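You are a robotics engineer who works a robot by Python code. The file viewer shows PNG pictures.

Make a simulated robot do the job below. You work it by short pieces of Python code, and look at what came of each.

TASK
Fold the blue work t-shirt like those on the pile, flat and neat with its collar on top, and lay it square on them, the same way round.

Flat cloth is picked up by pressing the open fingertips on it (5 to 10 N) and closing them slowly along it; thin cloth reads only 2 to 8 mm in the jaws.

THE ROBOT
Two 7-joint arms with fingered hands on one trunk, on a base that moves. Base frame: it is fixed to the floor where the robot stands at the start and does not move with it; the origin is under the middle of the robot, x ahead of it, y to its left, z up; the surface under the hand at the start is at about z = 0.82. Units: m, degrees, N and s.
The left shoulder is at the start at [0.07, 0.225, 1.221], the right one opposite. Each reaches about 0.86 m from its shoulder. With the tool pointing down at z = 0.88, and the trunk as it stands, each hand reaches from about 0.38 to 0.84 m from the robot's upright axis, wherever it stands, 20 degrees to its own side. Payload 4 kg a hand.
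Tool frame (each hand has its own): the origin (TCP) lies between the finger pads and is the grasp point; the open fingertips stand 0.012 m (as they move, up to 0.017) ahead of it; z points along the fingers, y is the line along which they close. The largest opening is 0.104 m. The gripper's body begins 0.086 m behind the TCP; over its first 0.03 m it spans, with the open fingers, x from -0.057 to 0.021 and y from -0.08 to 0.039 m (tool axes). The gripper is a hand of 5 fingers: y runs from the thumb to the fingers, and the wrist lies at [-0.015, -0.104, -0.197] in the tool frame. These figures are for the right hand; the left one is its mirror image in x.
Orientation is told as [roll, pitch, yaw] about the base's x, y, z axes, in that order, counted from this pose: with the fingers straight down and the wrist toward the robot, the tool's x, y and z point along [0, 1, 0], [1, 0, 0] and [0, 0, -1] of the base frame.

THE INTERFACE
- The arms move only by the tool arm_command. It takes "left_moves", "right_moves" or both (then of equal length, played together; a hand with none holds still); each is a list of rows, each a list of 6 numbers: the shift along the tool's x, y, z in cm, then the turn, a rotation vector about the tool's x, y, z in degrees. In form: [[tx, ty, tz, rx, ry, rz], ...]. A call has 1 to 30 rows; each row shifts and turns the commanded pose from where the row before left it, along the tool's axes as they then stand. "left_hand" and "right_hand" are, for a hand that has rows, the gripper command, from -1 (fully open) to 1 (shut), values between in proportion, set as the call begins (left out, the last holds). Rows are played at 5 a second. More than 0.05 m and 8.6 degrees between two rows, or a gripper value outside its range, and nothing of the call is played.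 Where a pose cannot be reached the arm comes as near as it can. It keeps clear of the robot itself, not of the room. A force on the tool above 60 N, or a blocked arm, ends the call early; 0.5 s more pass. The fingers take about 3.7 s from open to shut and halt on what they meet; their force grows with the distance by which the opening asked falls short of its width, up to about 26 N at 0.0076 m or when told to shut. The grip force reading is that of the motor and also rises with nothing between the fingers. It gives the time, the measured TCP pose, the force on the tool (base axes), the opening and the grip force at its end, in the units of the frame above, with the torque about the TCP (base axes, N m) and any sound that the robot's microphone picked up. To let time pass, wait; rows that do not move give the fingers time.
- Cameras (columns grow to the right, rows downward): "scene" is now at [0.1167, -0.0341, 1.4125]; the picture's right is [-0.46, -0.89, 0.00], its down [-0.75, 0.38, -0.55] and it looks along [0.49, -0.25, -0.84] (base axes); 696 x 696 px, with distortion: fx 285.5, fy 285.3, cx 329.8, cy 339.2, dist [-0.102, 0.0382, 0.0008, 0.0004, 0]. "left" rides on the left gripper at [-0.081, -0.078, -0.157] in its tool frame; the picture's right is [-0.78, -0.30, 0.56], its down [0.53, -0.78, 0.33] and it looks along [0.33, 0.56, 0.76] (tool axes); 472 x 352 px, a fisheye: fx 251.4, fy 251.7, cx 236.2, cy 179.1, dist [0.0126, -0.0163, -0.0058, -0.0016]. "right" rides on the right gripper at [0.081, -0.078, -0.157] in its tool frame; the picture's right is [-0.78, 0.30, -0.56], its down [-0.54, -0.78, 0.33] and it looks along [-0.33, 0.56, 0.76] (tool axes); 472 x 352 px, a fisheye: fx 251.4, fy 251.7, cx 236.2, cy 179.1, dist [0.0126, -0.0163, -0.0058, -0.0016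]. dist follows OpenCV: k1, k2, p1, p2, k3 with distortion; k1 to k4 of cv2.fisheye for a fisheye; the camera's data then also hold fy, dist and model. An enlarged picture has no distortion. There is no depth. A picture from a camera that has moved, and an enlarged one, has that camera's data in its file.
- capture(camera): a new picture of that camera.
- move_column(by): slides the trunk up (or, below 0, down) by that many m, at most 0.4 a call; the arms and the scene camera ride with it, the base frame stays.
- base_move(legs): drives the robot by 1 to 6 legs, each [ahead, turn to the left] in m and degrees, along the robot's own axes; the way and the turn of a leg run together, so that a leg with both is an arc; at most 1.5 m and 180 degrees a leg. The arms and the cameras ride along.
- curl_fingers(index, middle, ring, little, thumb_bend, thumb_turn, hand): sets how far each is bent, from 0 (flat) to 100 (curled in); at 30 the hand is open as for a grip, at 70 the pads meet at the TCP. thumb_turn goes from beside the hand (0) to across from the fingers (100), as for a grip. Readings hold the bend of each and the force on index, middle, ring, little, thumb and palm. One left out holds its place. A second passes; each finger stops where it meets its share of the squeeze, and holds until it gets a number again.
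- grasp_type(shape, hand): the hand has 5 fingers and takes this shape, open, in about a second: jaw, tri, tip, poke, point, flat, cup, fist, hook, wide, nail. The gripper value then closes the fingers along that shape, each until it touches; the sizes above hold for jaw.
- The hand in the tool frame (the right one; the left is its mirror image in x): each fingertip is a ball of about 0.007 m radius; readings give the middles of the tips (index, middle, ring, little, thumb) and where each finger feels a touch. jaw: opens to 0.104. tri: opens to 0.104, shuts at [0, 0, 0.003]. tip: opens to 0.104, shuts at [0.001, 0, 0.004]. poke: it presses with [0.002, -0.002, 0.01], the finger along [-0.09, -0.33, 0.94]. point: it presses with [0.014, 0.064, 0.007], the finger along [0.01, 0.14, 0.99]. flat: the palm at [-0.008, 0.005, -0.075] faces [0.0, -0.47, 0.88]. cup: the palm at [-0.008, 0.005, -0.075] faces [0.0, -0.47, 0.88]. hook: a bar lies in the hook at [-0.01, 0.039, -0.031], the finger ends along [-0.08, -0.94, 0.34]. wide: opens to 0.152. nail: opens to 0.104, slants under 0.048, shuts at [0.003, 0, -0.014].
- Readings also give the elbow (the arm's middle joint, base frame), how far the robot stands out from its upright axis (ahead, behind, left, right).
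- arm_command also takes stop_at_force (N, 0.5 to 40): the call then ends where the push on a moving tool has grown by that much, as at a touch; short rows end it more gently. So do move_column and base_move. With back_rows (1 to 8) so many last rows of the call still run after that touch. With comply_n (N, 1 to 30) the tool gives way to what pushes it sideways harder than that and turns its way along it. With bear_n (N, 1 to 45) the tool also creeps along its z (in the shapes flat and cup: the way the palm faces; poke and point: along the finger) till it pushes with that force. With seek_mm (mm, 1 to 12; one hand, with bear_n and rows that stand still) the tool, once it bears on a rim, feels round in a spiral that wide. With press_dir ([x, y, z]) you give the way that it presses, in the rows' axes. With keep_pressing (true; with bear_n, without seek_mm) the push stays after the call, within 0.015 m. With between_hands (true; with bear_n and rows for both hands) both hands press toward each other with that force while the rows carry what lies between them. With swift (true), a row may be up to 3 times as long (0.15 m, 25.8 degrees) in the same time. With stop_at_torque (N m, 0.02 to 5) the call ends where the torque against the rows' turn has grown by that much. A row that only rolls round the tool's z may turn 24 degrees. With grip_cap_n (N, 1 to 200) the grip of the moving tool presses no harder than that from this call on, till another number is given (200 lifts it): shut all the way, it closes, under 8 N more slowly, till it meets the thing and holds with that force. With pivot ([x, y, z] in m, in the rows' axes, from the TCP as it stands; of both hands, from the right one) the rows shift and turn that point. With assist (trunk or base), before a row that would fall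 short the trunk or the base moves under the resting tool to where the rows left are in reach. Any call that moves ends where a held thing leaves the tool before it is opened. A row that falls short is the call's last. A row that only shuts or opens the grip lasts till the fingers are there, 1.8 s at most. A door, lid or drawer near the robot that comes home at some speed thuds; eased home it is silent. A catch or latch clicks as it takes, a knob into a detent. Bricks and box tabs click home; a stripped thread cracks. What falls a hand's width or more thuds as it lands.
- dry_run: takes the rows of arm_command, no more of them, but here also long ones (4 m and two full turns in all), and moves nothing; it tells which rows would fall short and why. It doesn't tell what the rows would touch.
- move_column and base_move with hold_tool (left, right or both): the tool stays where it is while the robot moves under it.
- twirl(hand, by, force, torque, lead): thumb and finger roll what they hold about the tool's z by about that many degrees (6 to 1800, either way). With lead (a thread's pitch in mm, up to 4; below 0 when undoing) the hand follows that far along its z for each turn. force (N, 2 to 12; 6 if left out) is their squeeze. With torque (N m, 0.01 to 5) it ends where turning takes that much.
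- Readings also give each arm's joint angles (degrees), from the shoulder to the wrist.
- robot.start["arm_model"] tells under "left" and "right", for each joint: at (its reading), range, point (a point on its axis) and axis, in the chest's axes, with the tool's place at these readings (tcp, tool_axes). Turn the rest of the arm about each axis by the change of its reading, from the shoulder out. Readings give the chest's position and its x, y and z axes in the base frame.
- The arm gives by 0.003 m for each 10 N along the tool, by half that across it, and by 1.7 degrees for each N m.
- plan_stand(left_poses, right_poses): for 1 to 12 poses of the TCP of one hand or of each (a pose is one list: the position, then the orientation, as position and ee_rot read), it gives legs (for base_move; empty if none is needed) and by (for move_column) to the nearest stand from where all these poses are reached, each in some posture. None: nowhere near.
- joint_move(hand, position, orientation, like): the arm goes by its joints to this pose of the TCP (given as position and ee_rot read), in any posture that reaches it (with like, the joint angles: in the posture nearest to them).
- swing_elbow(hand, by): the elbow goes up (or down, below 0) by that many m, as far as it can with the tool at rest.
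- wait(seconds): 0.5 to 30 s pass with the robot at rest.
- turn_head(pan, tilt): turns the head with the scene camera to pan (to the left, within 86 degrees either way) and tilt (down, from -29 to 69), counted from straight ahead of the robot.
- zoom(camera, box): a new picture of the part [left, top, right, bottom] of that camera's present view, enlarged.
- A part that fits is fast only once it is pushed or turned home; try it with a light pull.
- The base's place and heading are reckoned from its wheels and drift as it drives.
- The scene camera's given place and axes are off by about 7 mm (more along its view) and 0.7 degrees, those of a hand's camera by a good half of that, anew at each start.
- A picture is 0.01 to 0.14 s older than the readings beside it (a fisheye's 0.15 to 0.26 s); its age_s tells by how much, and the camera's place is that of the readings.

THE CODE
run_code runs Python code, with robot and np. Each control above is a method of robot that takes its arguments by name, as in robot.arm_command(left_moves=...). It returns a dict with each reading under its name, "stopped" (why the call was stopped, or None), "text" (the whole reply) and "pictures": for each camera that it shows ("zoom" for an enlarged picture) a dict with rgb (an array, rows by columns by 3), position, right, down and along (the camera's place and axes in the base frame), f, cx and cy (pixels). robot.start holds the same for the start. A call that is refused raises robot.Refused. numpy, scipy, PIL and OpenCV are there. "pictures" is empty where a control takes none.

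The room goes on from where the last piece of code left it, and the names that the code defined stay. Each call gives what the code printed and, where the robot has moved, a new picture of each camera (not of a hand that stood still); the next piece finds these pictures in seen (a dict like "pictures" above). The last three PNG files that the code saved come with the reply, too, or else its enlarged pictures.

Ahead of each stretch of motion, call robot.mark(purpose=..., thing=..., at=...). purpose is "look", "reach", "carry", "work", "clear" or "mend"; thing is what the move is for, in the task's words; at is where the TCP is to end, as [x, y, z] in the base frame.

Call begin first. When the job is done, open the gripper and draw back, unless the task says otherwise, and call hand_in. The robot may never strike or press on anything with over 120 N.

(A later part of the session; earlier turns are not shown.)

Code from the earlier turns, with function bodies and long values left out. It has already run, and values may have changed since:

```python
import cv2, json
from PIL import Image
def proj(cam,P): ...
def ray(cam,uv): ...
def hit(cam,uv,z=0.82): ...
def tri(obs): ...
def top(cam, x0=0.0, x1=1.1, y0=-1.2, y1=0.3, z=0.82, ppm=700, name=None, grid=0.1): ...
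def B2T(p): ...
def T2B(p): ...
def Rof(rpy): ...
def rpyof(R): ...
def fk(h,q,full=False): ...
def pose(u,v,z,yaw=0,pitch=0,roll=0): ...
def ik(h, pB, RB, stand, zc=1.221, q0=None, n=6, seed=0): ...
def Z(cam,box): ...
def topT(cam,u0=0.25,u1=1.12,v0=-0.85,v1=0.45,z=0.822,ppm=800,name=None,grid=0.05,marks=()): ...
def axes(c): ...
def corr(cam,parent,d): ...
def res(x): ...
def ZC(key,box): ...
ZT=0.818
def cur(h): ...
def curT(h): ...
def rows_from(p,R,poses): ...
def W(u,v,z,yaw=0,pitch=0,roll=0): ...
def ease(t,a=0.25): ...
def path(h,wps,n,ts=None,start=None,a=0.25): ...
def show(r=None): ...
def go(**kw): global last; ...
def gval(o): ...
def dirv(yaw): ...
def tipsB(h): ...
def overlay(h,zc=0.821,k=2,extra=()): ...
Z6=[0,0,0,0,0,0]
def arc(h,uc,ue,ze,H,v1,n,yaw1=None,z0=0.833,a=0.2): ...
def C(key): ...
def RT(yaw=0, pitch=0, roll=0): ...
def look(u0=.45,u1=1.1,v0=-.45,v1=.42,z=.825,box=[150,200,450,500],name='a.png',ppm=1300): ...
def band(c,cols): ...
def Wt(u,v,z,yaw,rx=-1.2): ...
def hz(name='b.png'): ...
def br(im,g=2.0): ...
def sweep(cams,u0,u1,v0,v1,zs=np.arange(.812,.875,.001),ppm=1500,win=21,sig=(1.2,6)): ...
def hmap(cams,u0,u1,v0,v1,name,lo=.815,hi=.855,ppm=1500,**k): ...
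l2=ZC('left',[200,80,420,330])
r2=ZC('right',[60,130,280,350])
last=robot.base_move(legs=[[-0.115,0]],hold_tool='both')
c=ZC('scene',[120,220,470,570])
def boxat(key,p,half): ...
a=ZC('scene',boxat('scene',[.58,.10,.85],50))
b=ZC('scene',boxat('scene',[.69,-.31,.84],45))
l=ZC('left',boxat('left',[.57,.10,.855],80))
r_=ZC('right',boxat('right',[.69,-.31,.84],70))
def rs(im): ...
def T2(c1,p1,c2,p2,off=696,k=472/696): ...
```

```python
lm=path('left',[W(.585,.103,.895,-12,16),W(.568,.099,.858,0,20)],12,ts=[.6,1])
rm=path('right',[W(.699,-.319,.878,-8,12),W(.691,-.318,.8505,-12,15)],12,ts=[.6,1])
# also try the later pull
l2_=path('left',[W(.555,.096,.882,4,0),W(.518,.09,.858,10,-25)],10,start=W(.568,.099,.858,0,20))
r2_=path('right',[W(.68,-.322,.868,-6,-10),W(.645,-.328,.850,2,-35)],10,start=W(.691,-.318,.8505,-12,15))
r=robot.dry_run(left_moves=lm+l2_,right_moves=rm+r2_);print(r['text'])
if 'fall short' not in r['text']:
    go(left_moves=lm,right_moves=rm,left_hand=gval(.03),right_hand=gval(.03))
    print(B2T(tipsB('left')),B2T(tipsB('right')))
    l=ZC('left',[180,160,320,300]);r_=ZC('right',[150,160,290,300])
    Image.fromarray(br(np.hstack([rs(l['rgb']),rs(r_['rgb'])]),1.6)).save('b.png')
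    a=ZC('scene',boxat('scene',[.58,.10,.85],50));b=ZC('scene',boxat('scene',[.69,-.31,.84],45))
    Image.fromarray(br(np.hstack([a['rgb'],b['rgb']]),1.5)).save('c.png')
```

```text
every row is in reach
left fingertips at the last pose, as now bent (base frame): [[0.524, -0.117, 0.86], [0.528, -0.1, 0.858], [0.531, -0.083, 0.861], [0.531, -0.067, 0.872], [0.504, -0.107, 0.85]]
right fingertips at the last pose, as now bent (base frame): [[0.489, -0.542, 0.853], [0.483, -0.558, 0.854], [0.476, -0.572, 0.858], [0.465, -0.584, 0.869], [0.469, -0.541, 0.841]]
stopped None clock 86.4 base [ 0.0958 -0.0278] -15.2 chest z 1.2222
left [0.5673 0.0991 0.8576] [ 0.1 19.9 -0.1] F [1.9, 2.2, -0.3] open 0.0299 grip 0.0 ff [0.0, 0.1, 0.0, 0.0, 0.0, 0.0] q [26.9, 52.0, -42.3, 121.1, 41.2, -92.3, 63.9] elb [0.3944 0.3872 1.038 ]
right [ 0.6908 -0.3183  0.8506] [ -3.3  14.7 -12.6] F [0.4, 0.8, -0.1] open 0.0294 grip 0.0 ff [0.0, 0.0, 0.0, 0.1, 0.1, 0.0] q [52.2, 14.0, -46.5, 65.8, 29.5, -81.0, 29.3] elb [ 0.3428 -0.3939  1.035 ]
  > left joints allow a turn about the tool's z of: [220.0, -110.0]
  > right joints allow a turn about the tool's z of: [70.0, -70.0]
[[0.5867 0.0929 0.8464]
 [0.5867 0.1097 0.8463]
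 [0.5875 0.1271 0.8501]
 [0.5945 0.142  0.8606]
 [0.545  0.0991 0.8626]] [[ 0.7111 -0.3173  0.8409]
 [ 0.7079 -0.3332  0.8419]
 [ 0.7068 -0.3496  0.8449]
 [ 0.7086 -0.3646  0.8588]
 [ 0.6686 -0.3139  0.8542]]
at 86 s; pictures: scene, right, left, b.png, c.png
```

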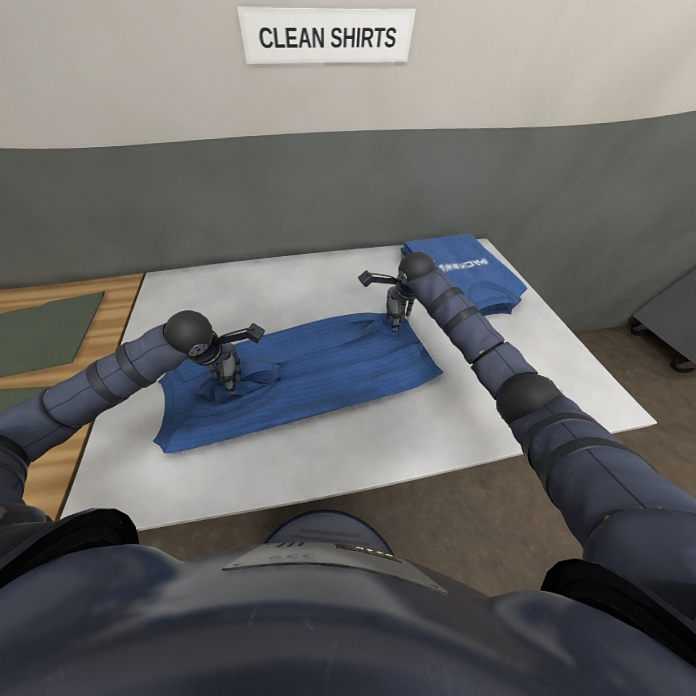

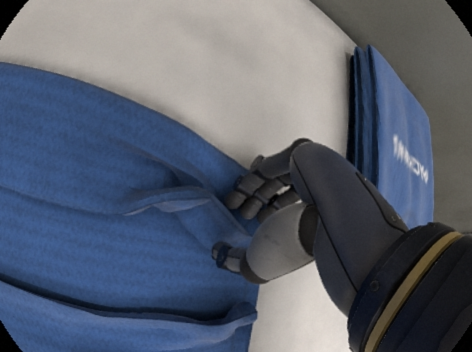

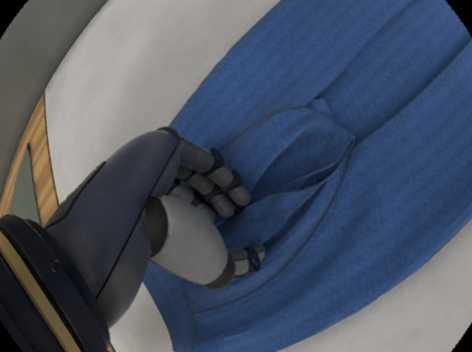

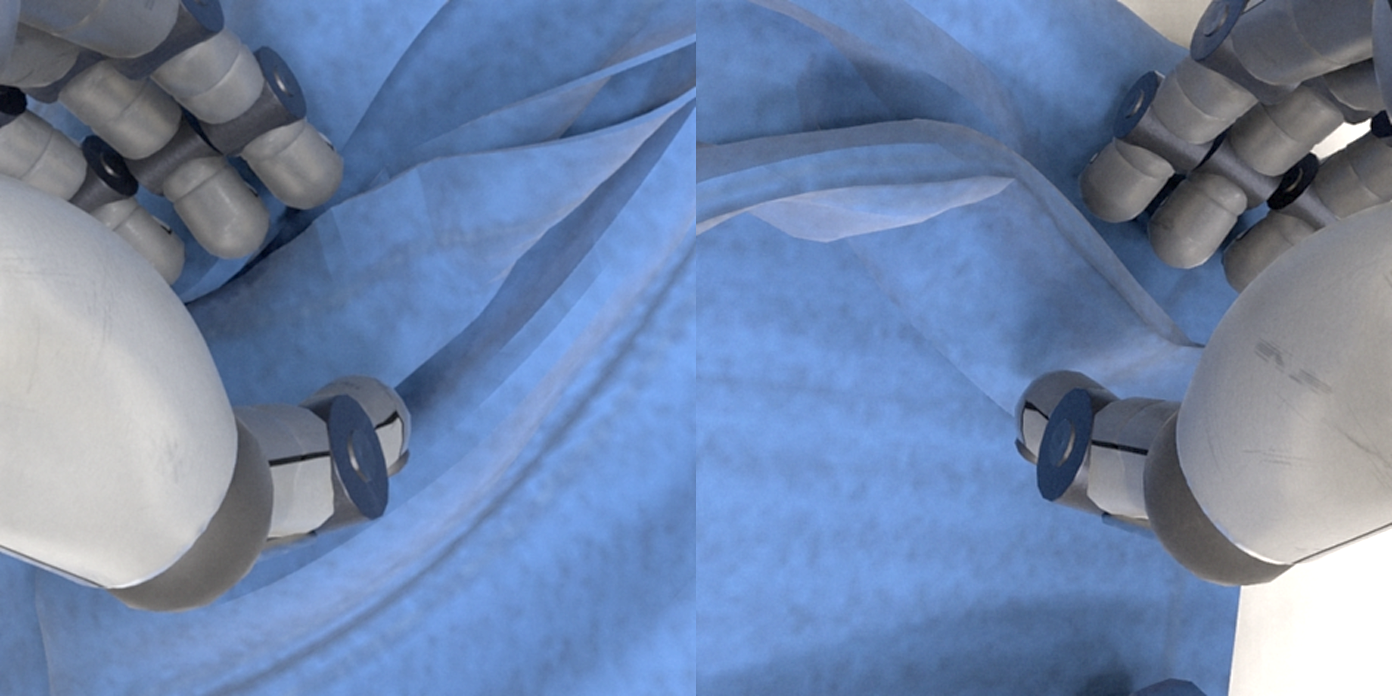

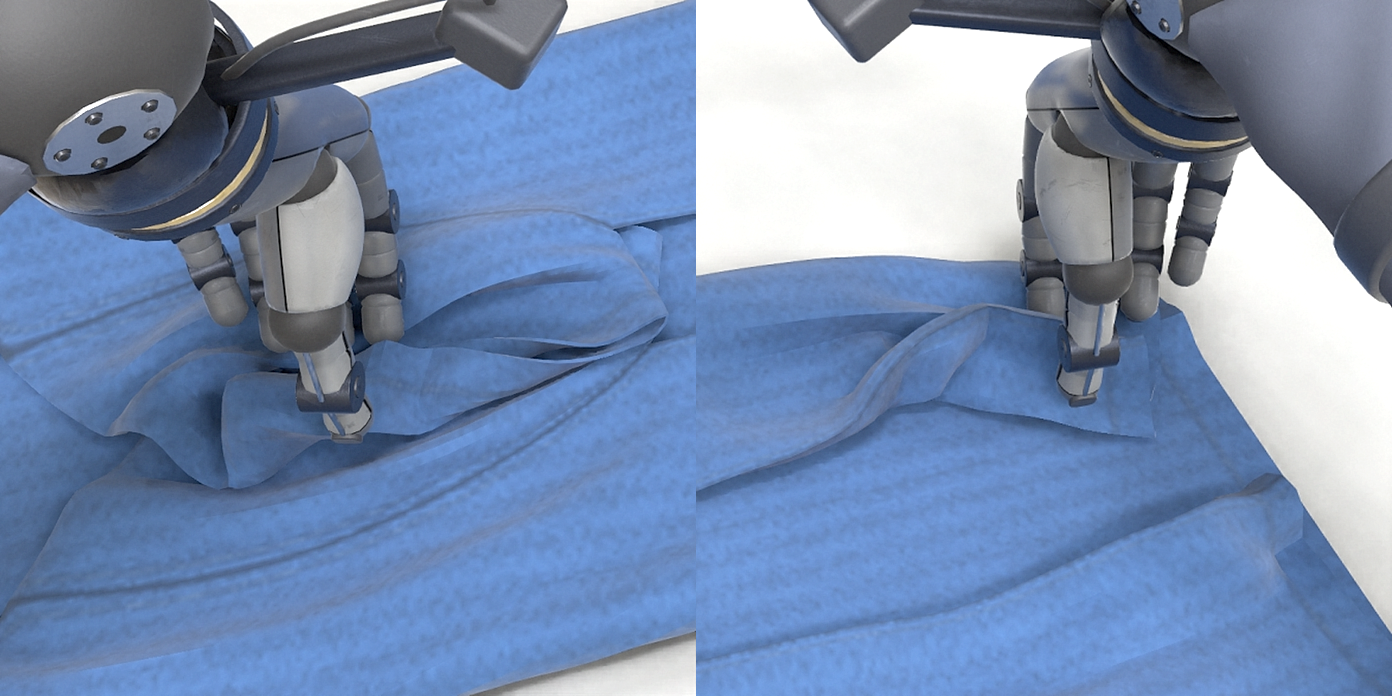

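```python
go(left_moves=[Z6]*7,right_moves=[Z6]*7,left_hand=1,right_hand=1)
print(last['left_fingertips'],last['right_fingertips'])
lm=path('left',[W(.555,.096,.882,4,0),W(.522,.09,.860,10,-25)],12)
rm=path('right',[W(.68,-.322,.868,-6,-10),W(.648,-.328,.851,2,-35)],12)
go(left_moves=lm,right_moves=rm)
def views(pl,pr,hl=55,hr=50):
    l=ZC('left',[160,130,360,330]);r_=ZC('right',[110,130,310,330])
    Image.fromarray(br(np.hstack([rs(l['rgb']),rs(r_['rgb'])]),1.6)).save('b.png')
    a=ZC('scene',boxat('scene',pl,hl));b=ZC('scene',boxat('scene',pr,hr))
    Image.fromarray(br(np.hstack([a['rgb'],b['rgb']]),1.5)).save('c.png')
    return a,b,l,r_
def overview(z=.83,box=[120,220,470,570],**k):
    c=ZC('scene',box);d=dict(u0=.35,u1=.85,v0=-.47,v1=.38,z=z,ppm=1500);d.update(k);Image.fromarray(br(topT(c,**d),1.4)).save('a.png');return c
c=overview();a,b,l,r_=views([.57,.1,.85],[.69,-.31,.84])
```

```text
stopped None clock 89.7 base [ 0.0958 -0.0278] -15.2 chest z 1.2222
left [0.5673 0.0992 0.8579] [ 0.1 19.9 -0.1] F [1.9, 2.1, -0.3] open 0.0 grip 25.8 ff [0.1, 0.0, 0.0, 0.0, 0.0, 0.0] q [26.9, 52.1, -42.2, 121.1, 41.2, -92.3, 63.8] elb [0.3945 0.3871 1.039 ]
right [ 0.691  -0.3182  0.8509] [ -3.3  14.7 -12.5] F [0.3, 0.7, 0.1] open 0.0 grip 25.8 ff [0.1, 0.0, 0.1, 0.0, 0.0, 0.0] q [52.3, 14.0, -46.5, 65.8, 29.5, -81.0, 29.3] elb [ 0.3428 -0.3939  1.035 ]
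  > left_mean force: [1.91, 2.2, -0.35]
  > right_mean force: [0.31, 0.75, -0.05]
  > left joints allow a turn about the tool's z of: [220.0, -110.0]
  > right joints allow a turn about the tool's z of: [70.0, -70.0]
[[-0.0058, 0.0018, 0.0038], [0.0118, 0.0004, 0.0033], [0.0278, 0.0003, 0.0003], [0.0437, 0.002, -0.0123], [0.0023, 0.0017, 0.0005]] [[0.0063, 0.0048, 0.0053], [-0.0102, 0.001, 0.0042], [-0.0286, -0.0001, -0.0001], [-0.0423, 0.0026, -0.0115], [0.0017, -0.0081, 0.004]]
stopped None clock 92.9 base [ 0.0958 -0.0278] -15.2 chest z 1.2222
left [0.5221 0.0903 0.8607] [ -4.7 -24.6  11. ] F [0.4, 0.1, 0.6] open 0.0 grip 3.0 ff [0.0, 0.1, 0.0, 0.0, 0.0, 0.0] q [6.2, 49.9, -62.4, 137.2, -35.2, -94.6, 94.2] elb [0.3175 0.3963 0.998 ]
right [ 0.6476 -0.3274  0.8506] [ -1.2 -34.8   2.6] F [-0.2, -0.2, -2.0] open 0.0 grip 26.3 ff [0.0, 0.0, 0.0, 0.0, 0.0, 0.0] q [16.8, 32.3, -37.1, 99.2, -5.9, -28.5, 43.1] elb [ 0.1552 -0.4473  0.954 ]
  > left joints allow a turn about the tool's z of: [330.0, -80.0]
  > right joints allow a turn about the tool's z of: [60.0, -310.0]
at 93 s; pictures: scene, right, left, a.png, b.png, c.png
```

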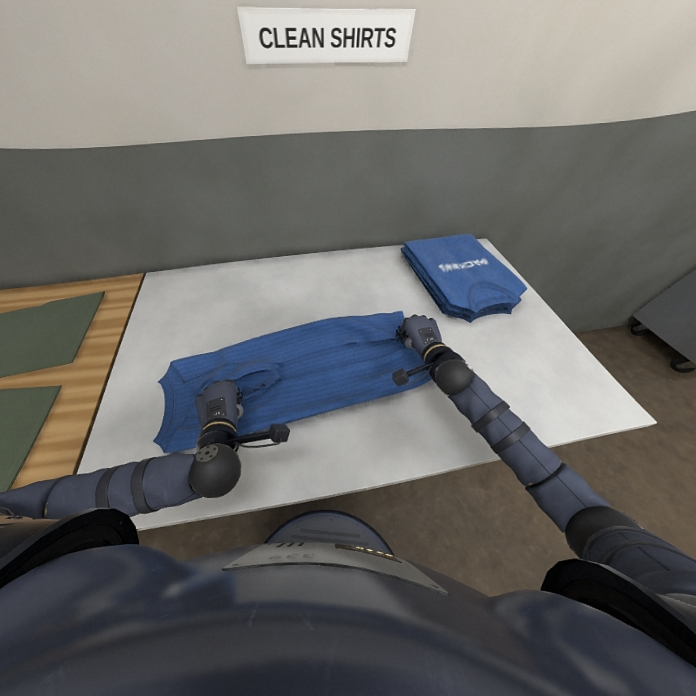

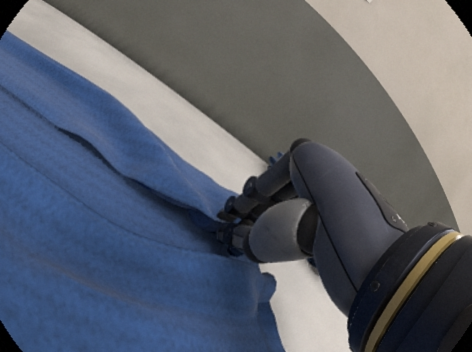

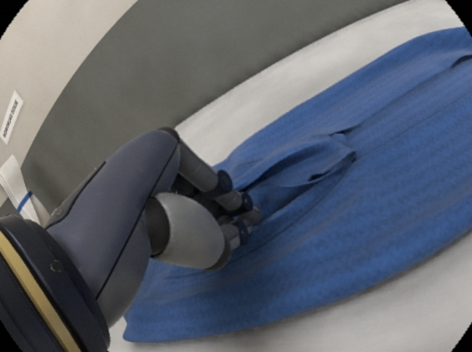

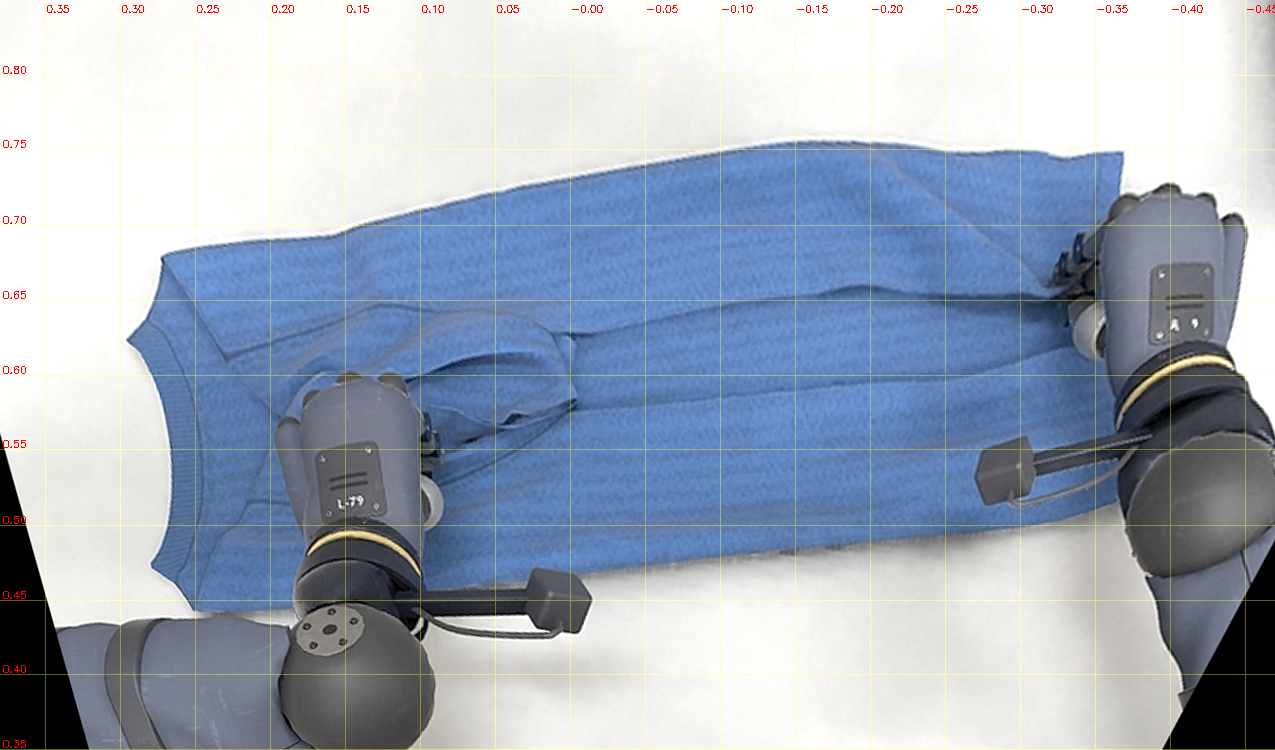

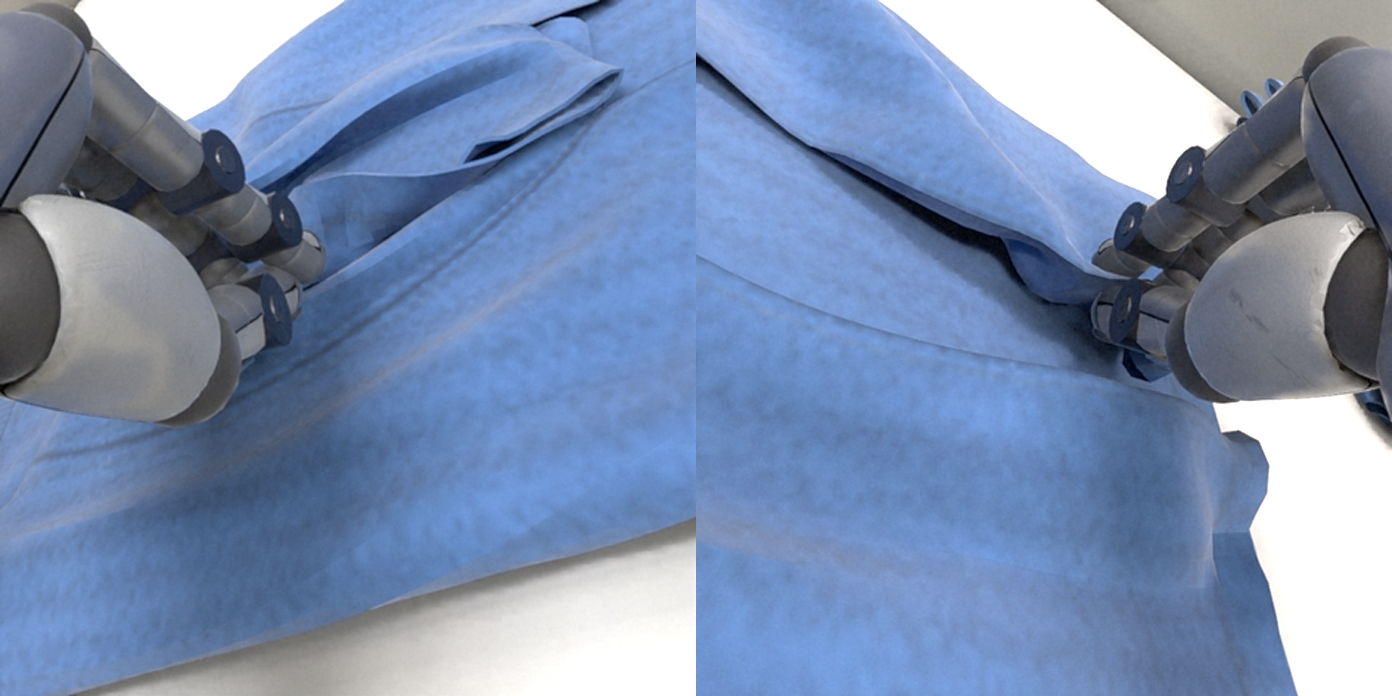

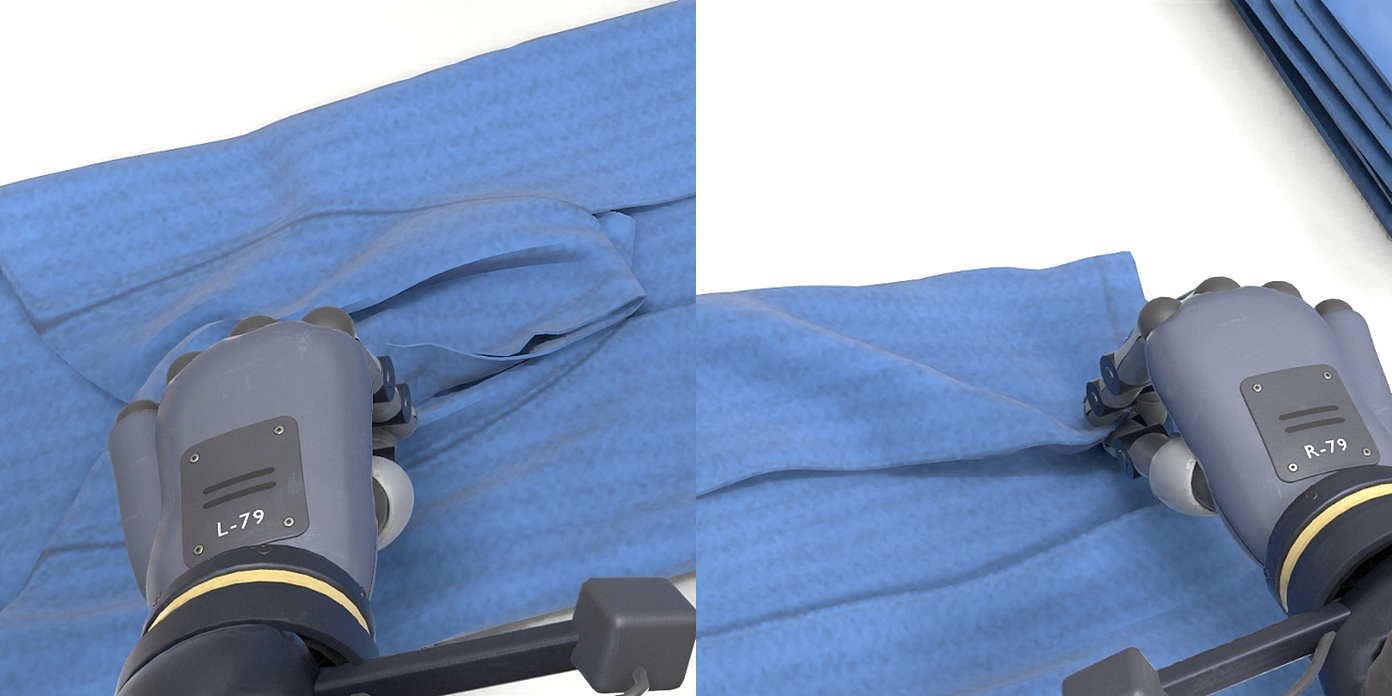

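```python
lm=[Z6]*3+path('left',[W(.535,.10,.895,0,-8),W(.58,.11,.905,-12,14)],10)
rm=[Z6]*3+path('right',[W(.632,-.329,.864,4,-28),W(.66,-.34,.915,10,-3)],10)
go(left_moves=lm,right_moves=rm,left_hand=gval(.03),right_hand=gval(.045))
c=overview();a,b,l,r_=views([.57,.1,.85],[.66,-.31,.84],hl=50,hr=55)
```

```text
stopped None clock 96.7 base [ 0.0958 -0.0278] -15.2 chest z 1.2223
left [0.5807 0.11   0.9048] [ -3.2  13.8 -12.1] F [1.8, 3.5, -0.4] open 0.0298 grip 0.1 ff [0.0, 0.1, 0.0, 0.0, 0.0, 0.0] q [30.9, 61.9, -42.1, 125.8, 48.8, -81.9, 55.7] elb [0.3915 0.4215 1.087 ]
right [ 0.6591 -0.3408  0.9154] [-0.5 -3.2  9.8] F [1.3, -0.5, 0.2] open 0.0451 grip 0.1 ff [0.0, 0.0, 0.0, 0.0, 0.0, 0.1] q [49.9, 36.5, -51.5, 92.6, 46.1, -63.2, 18.6] elb [ 0.2674 -0.4962  1.055 ]
  > left joints allow a turn about the tool's z of: [220.0, -110.0]
  > right joints allow a turn about the tool's z of: [160.0, -110.0]
at 97 s; pictures: scene, right, left, a.png, b.png, c.png
```

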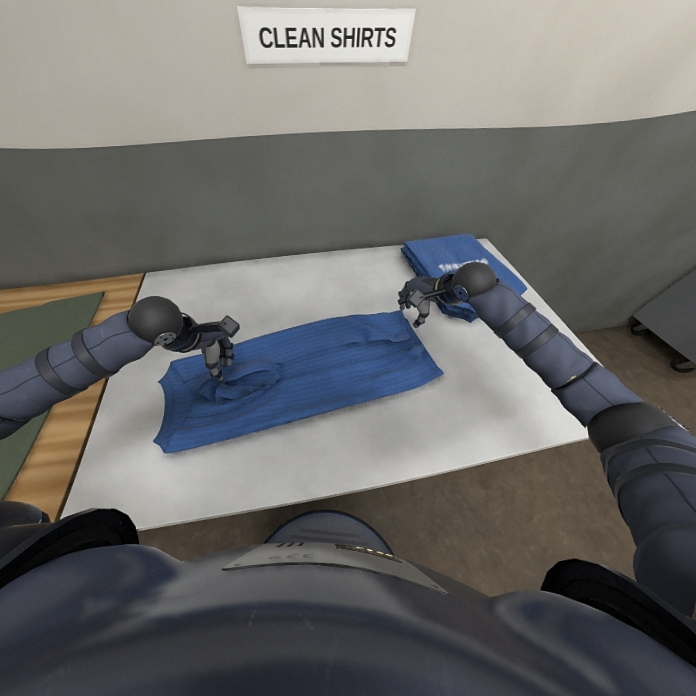

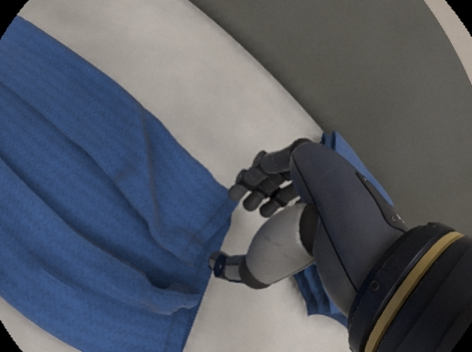

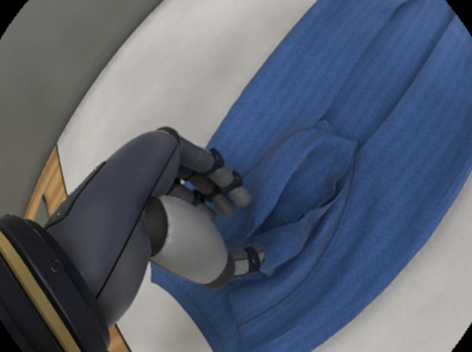

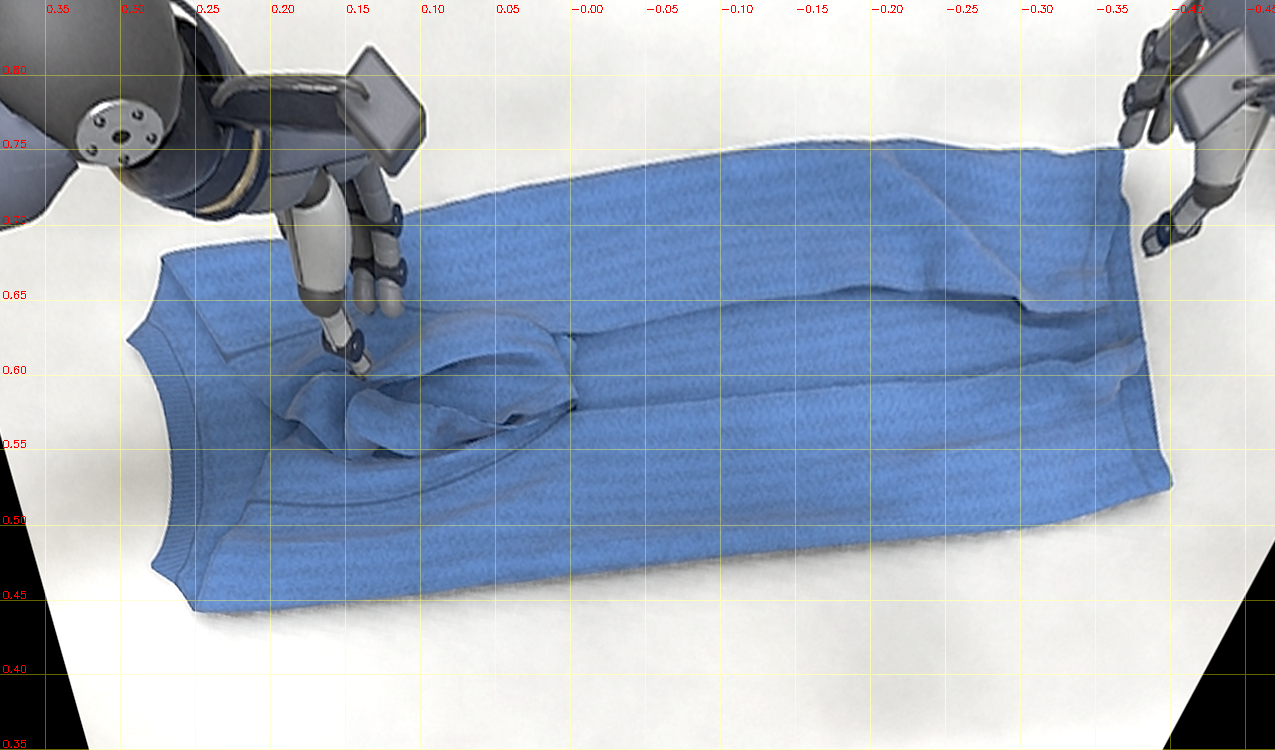

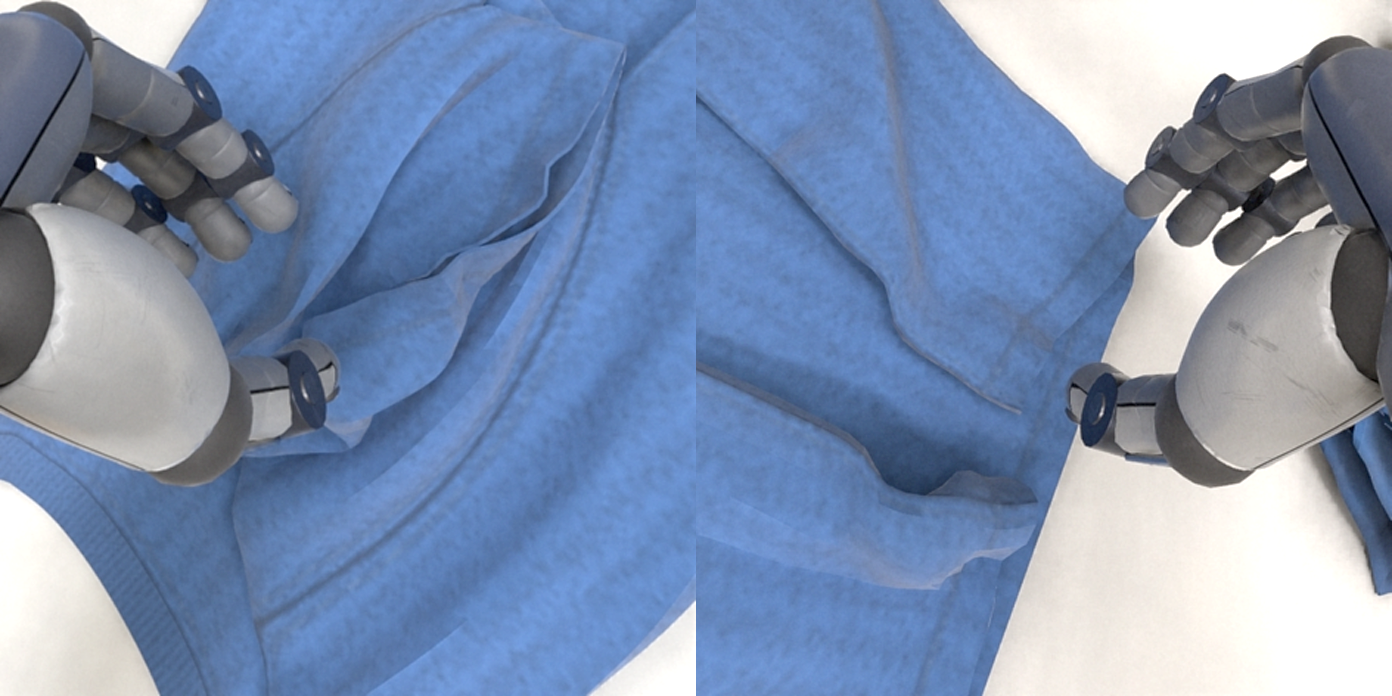

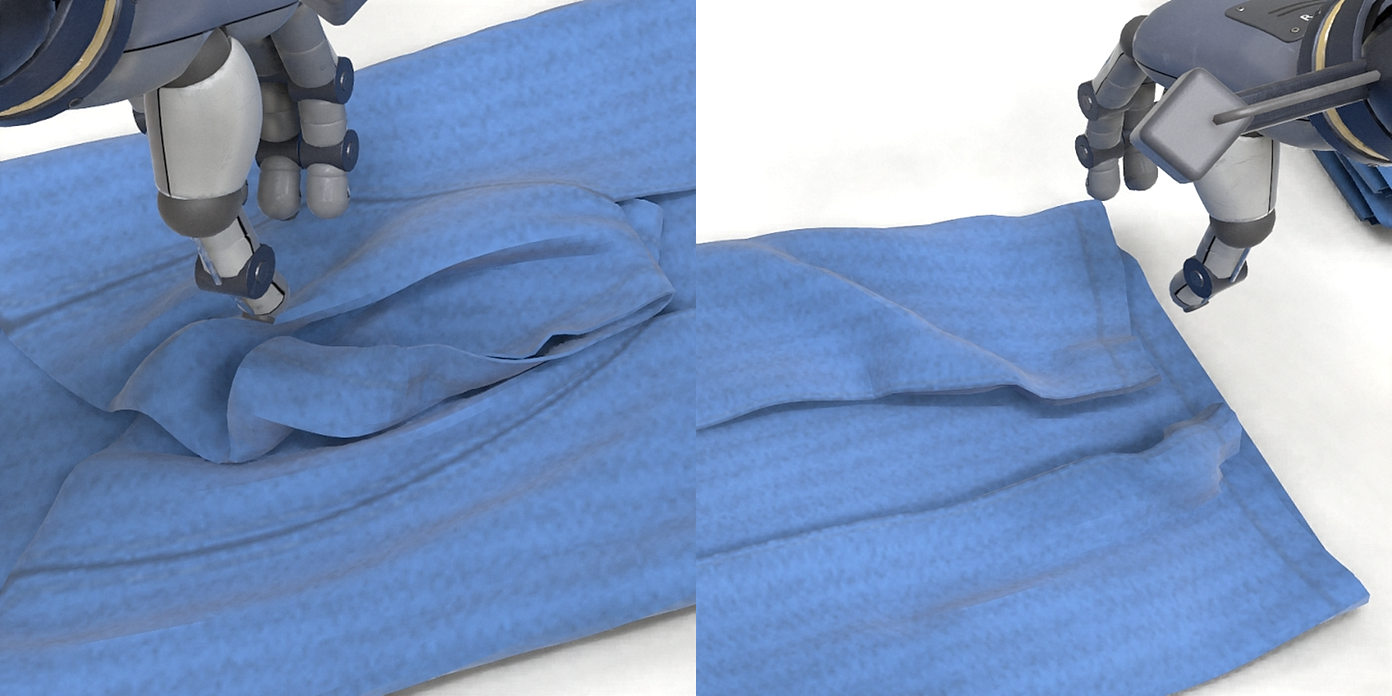

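```python
for n,p1,p2 in [('edge1',(318,345),(303,320)),('edge2',(415,346),(425,279)),('low corner',(671,298),(624,46)),('base',(283,425),(372,416)),('base2',(365,437),(440,375))]:
    print(n,*T2(a,p1,l,p2,off=0))
def mk(c,pts3,k=1):
    im=br(c['rgb'],1.6);im=cv2.resize(im,(696,696));s=696/c['rgb'].shape[1]
    for i,p in enumerate(pts3):
        uv=proj(c,T2B(p))*s;cv2.circle(im,tuple(uv.astype(int)),4,(255,0,0),-1);cv2.putText(im,str(i),tuple((uv+6).astype(int)),0,.5,(255,255,0),1)
    return im
pp=[[.565,.12,.86],[.565,.10,.86],[.565,.08,.86]]
Image.fromarray(np.hstack([mk(a,pp),mk(l,pp)])).save('a.png')
```

```text
edge1 [0.5813 0.1236 0.8374] 0.006
edge2 [0.564  0.0828 0.8521] 0.0023
low corner [ 0.5794 -0.0064  0.835 ] 0.0015
base [0.5428 0.1248 0.8507] 0.0011
base2 [0.5403 0.1019 0.8384] 0.0018
at 97 s; pictures: a.png
```

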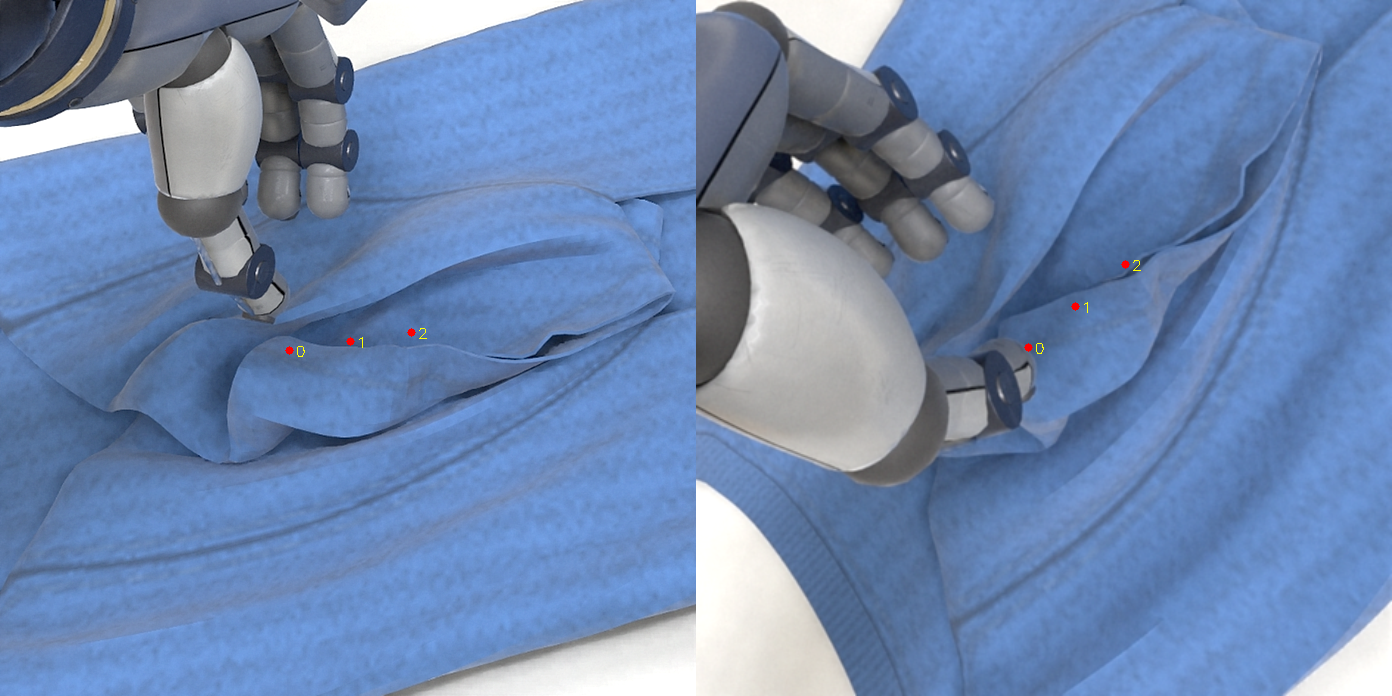

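```python
lm=path('left',[W(.575,.102,.875,-5,21),W(.564,.100,.853,0,25)],7)
go(left_moves=lm)
l0=ZC('left',[180,160,320,300])
go(left_moves=[Z6]*7,left_hand=1,grip_cap_n=10)
print(last['left_fingertips'])
l1=ZC('left',[180,160,320,300])
Image.fromarray(br(np.hstack([rs(l0['rgb']),rs(l1['rgb'])]),1.6)).save('b.png')
```

```text
stopped None clock 98.6 base [ 0.0958 -0.0278] -15.2 chest z 1.2223
left [0.5634 0.1003 0.8529] [ 0.3 24.9 -0.1] F [0.6, 2.2, 0.5] open 0.0298 grip 0.3 ff [0.0, 0.1, 0.0, 0.0, 0.0, 0.0] q [31.2, 53.0, -46.5, 117.9, 47.4, -91.8, 63.9] elb [0.4052 0.3872 1.05  ]
right [ 0.6596 -0.3408  0.9151] [-0.6 -3.3  9.8] F [1.6, -0.6, 0.1] open 0.0451 grip 0.1 ff [0.0, 0.0, 0.1, 0.0, 0.0, 0.0] q [49.8, 36.5, -51.5, 92.6, 45.9, -63.1, 18.6] elb [ 0.2674 -0.4962  1.055 ]
  > left joints allow a turn about the tool's z of: [220.0, -130.0]
stopped None clock 101.8 base [ 0.0958 -0.0278] -15.2 chest z 1.2223
left [0.5639 0.1001 0.8528] [ 0.3 24.9 -0.1] F [0.9, 2.2, 0.9] open 0.0 grip 9.8 ff [0.0, 0.1, 0.0, 0.0, 0.0, 0.1] q [31.3, 52.9, -46.5, 117.7, 47.4, -91.7, 63.8] elb [0.4052 0.3872 1.05  ]
right [ 0.6594 -0.3408  0.9152] [-0.6 -3.3  9.8] F [1.5, -0.6, 0.3] open 0.0451 grip 0.0 ff [0.1, 0.1, 0.1, 0.0, 0.1, 0.1] q [49.8, 36.5, -51.5, 92.6, 45.9, -63.1, 18.6] elb [ 0.2674 -0.4962  1.055 ]
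  > left_mean force: [0.56, 1.85, 0.87]
  > right_mean force: [1.57, -0.64, 0.2]
  > left joints allow a turn about the tool's z of: [220.0, -130.0]
[[-0.0065, -0.0012, 0.0033], [0.0108, 0.0034, 0.0046], [0.0273, -0.0005, 0.0004], [0.0428, 0.001, -0.0125], [0.0014, -0.0094, 0.0033]]
at 103 s; pictures: scene, left, b.png
```

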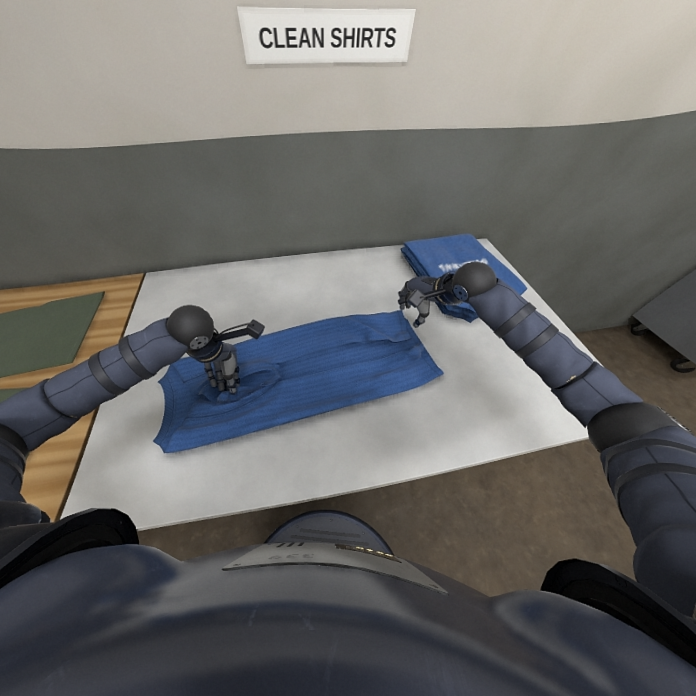

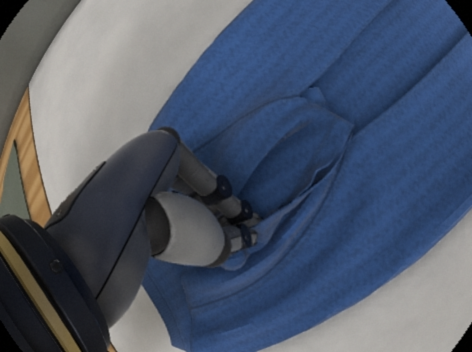

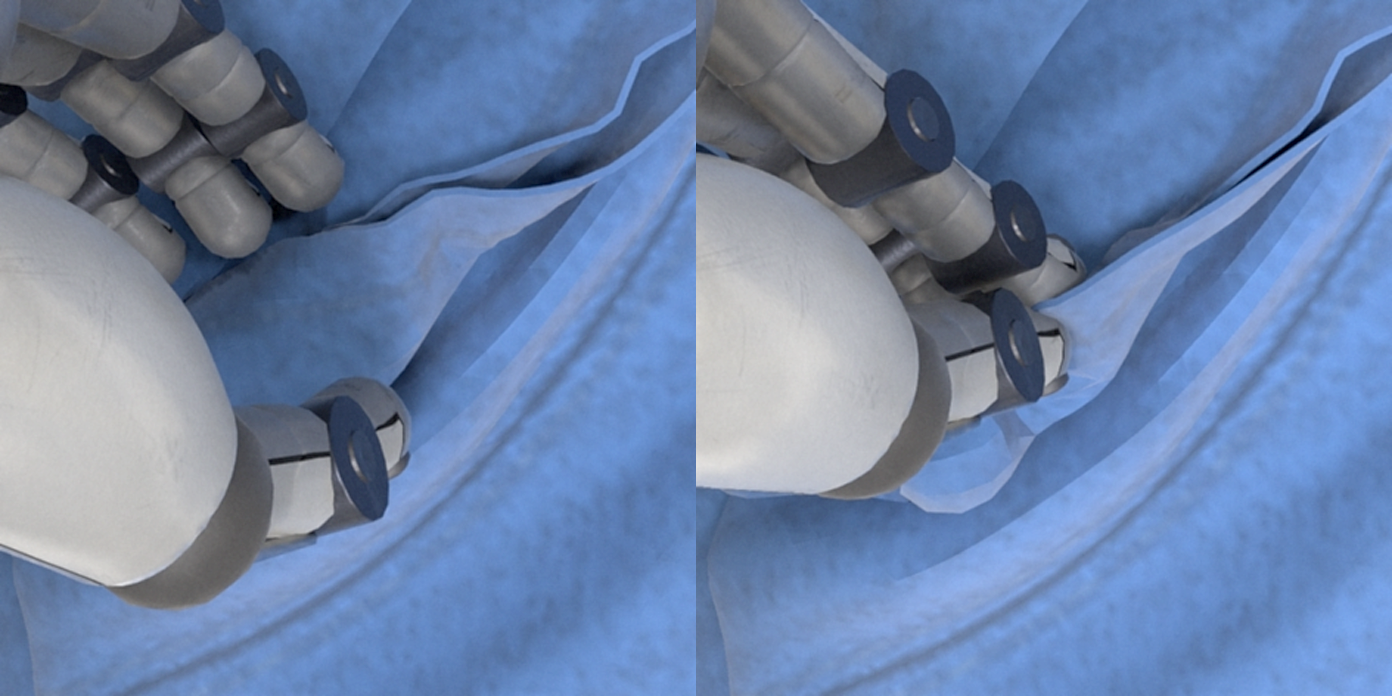

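```python
lm=path('left',[W(.548,.097,.878,4,2),W(.514,.09,.860,10,-25)],13)
r=robot.dry_run(left_moves=lm);print(r['text'][:200])
go(left_moves=lm);print(last['left_fingertips'])
c=overview();a=ZC('scene',boxat('scene',[.57,.1,.85],60));l=ZC('left',[160,100,380,320])
Image.fromarray(br(np.hstack([a['rgb'],rs(l['rgb'])]),1.6)).save('b.png')
```

```text
every row is in reach
left fingertips at the last pose, as now bent (base frame): [[0.508, -0.114, 0.858], [0.517, -0.098, 0.856], [0.516, -0.08, 0.858], [0.516, -0.063, 0.868], [0.504, -0.104, 0.853]
stopped None clock 108.9 base [ 0.0958 -0.0278] -15.2 chest z 1.2222
left [0.5138 0.09   0.8602] [ -4.4 -24.5  10.8] F [2.2, -1.4, 0.8] open 0.0 grip 9.7 ff [0.0, 0.0, 0.0, 0.0, 0.0, 0.0] q [9.4, 50.9, -67.6, 137.9, -35.3, -97.0, 96.5] elb [0.3279 0.3972 1.004 ]
right [ 0.6594 -0.3408  0.9152] [-0.6 -3.3  9.8] F [1.6, -0.6, 0.1] open 0.0451 grip 0.1 ff [0.1, 0.0, 0.0, 0.1, 0.1, 0.1] q [49.8, 36.5, -51.5, 92.6, 45.9, -63.1, 18.6] elb [ 0.2674 -0.4962  1.055 ]
  > left joints allow a turn about the tool's z of: [330.0, -80.0]
[[-0.0063, -0.0025, 0.0014], [0.0106, 0.0023, 0.0058], [0.0273, -0.0005, 0.0004], [0.0428, 0.001, -0.0125], [0.0016, -0.0091, 0.0047]]
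at 112 s; pictures: scene, left, a.png, b.png
```

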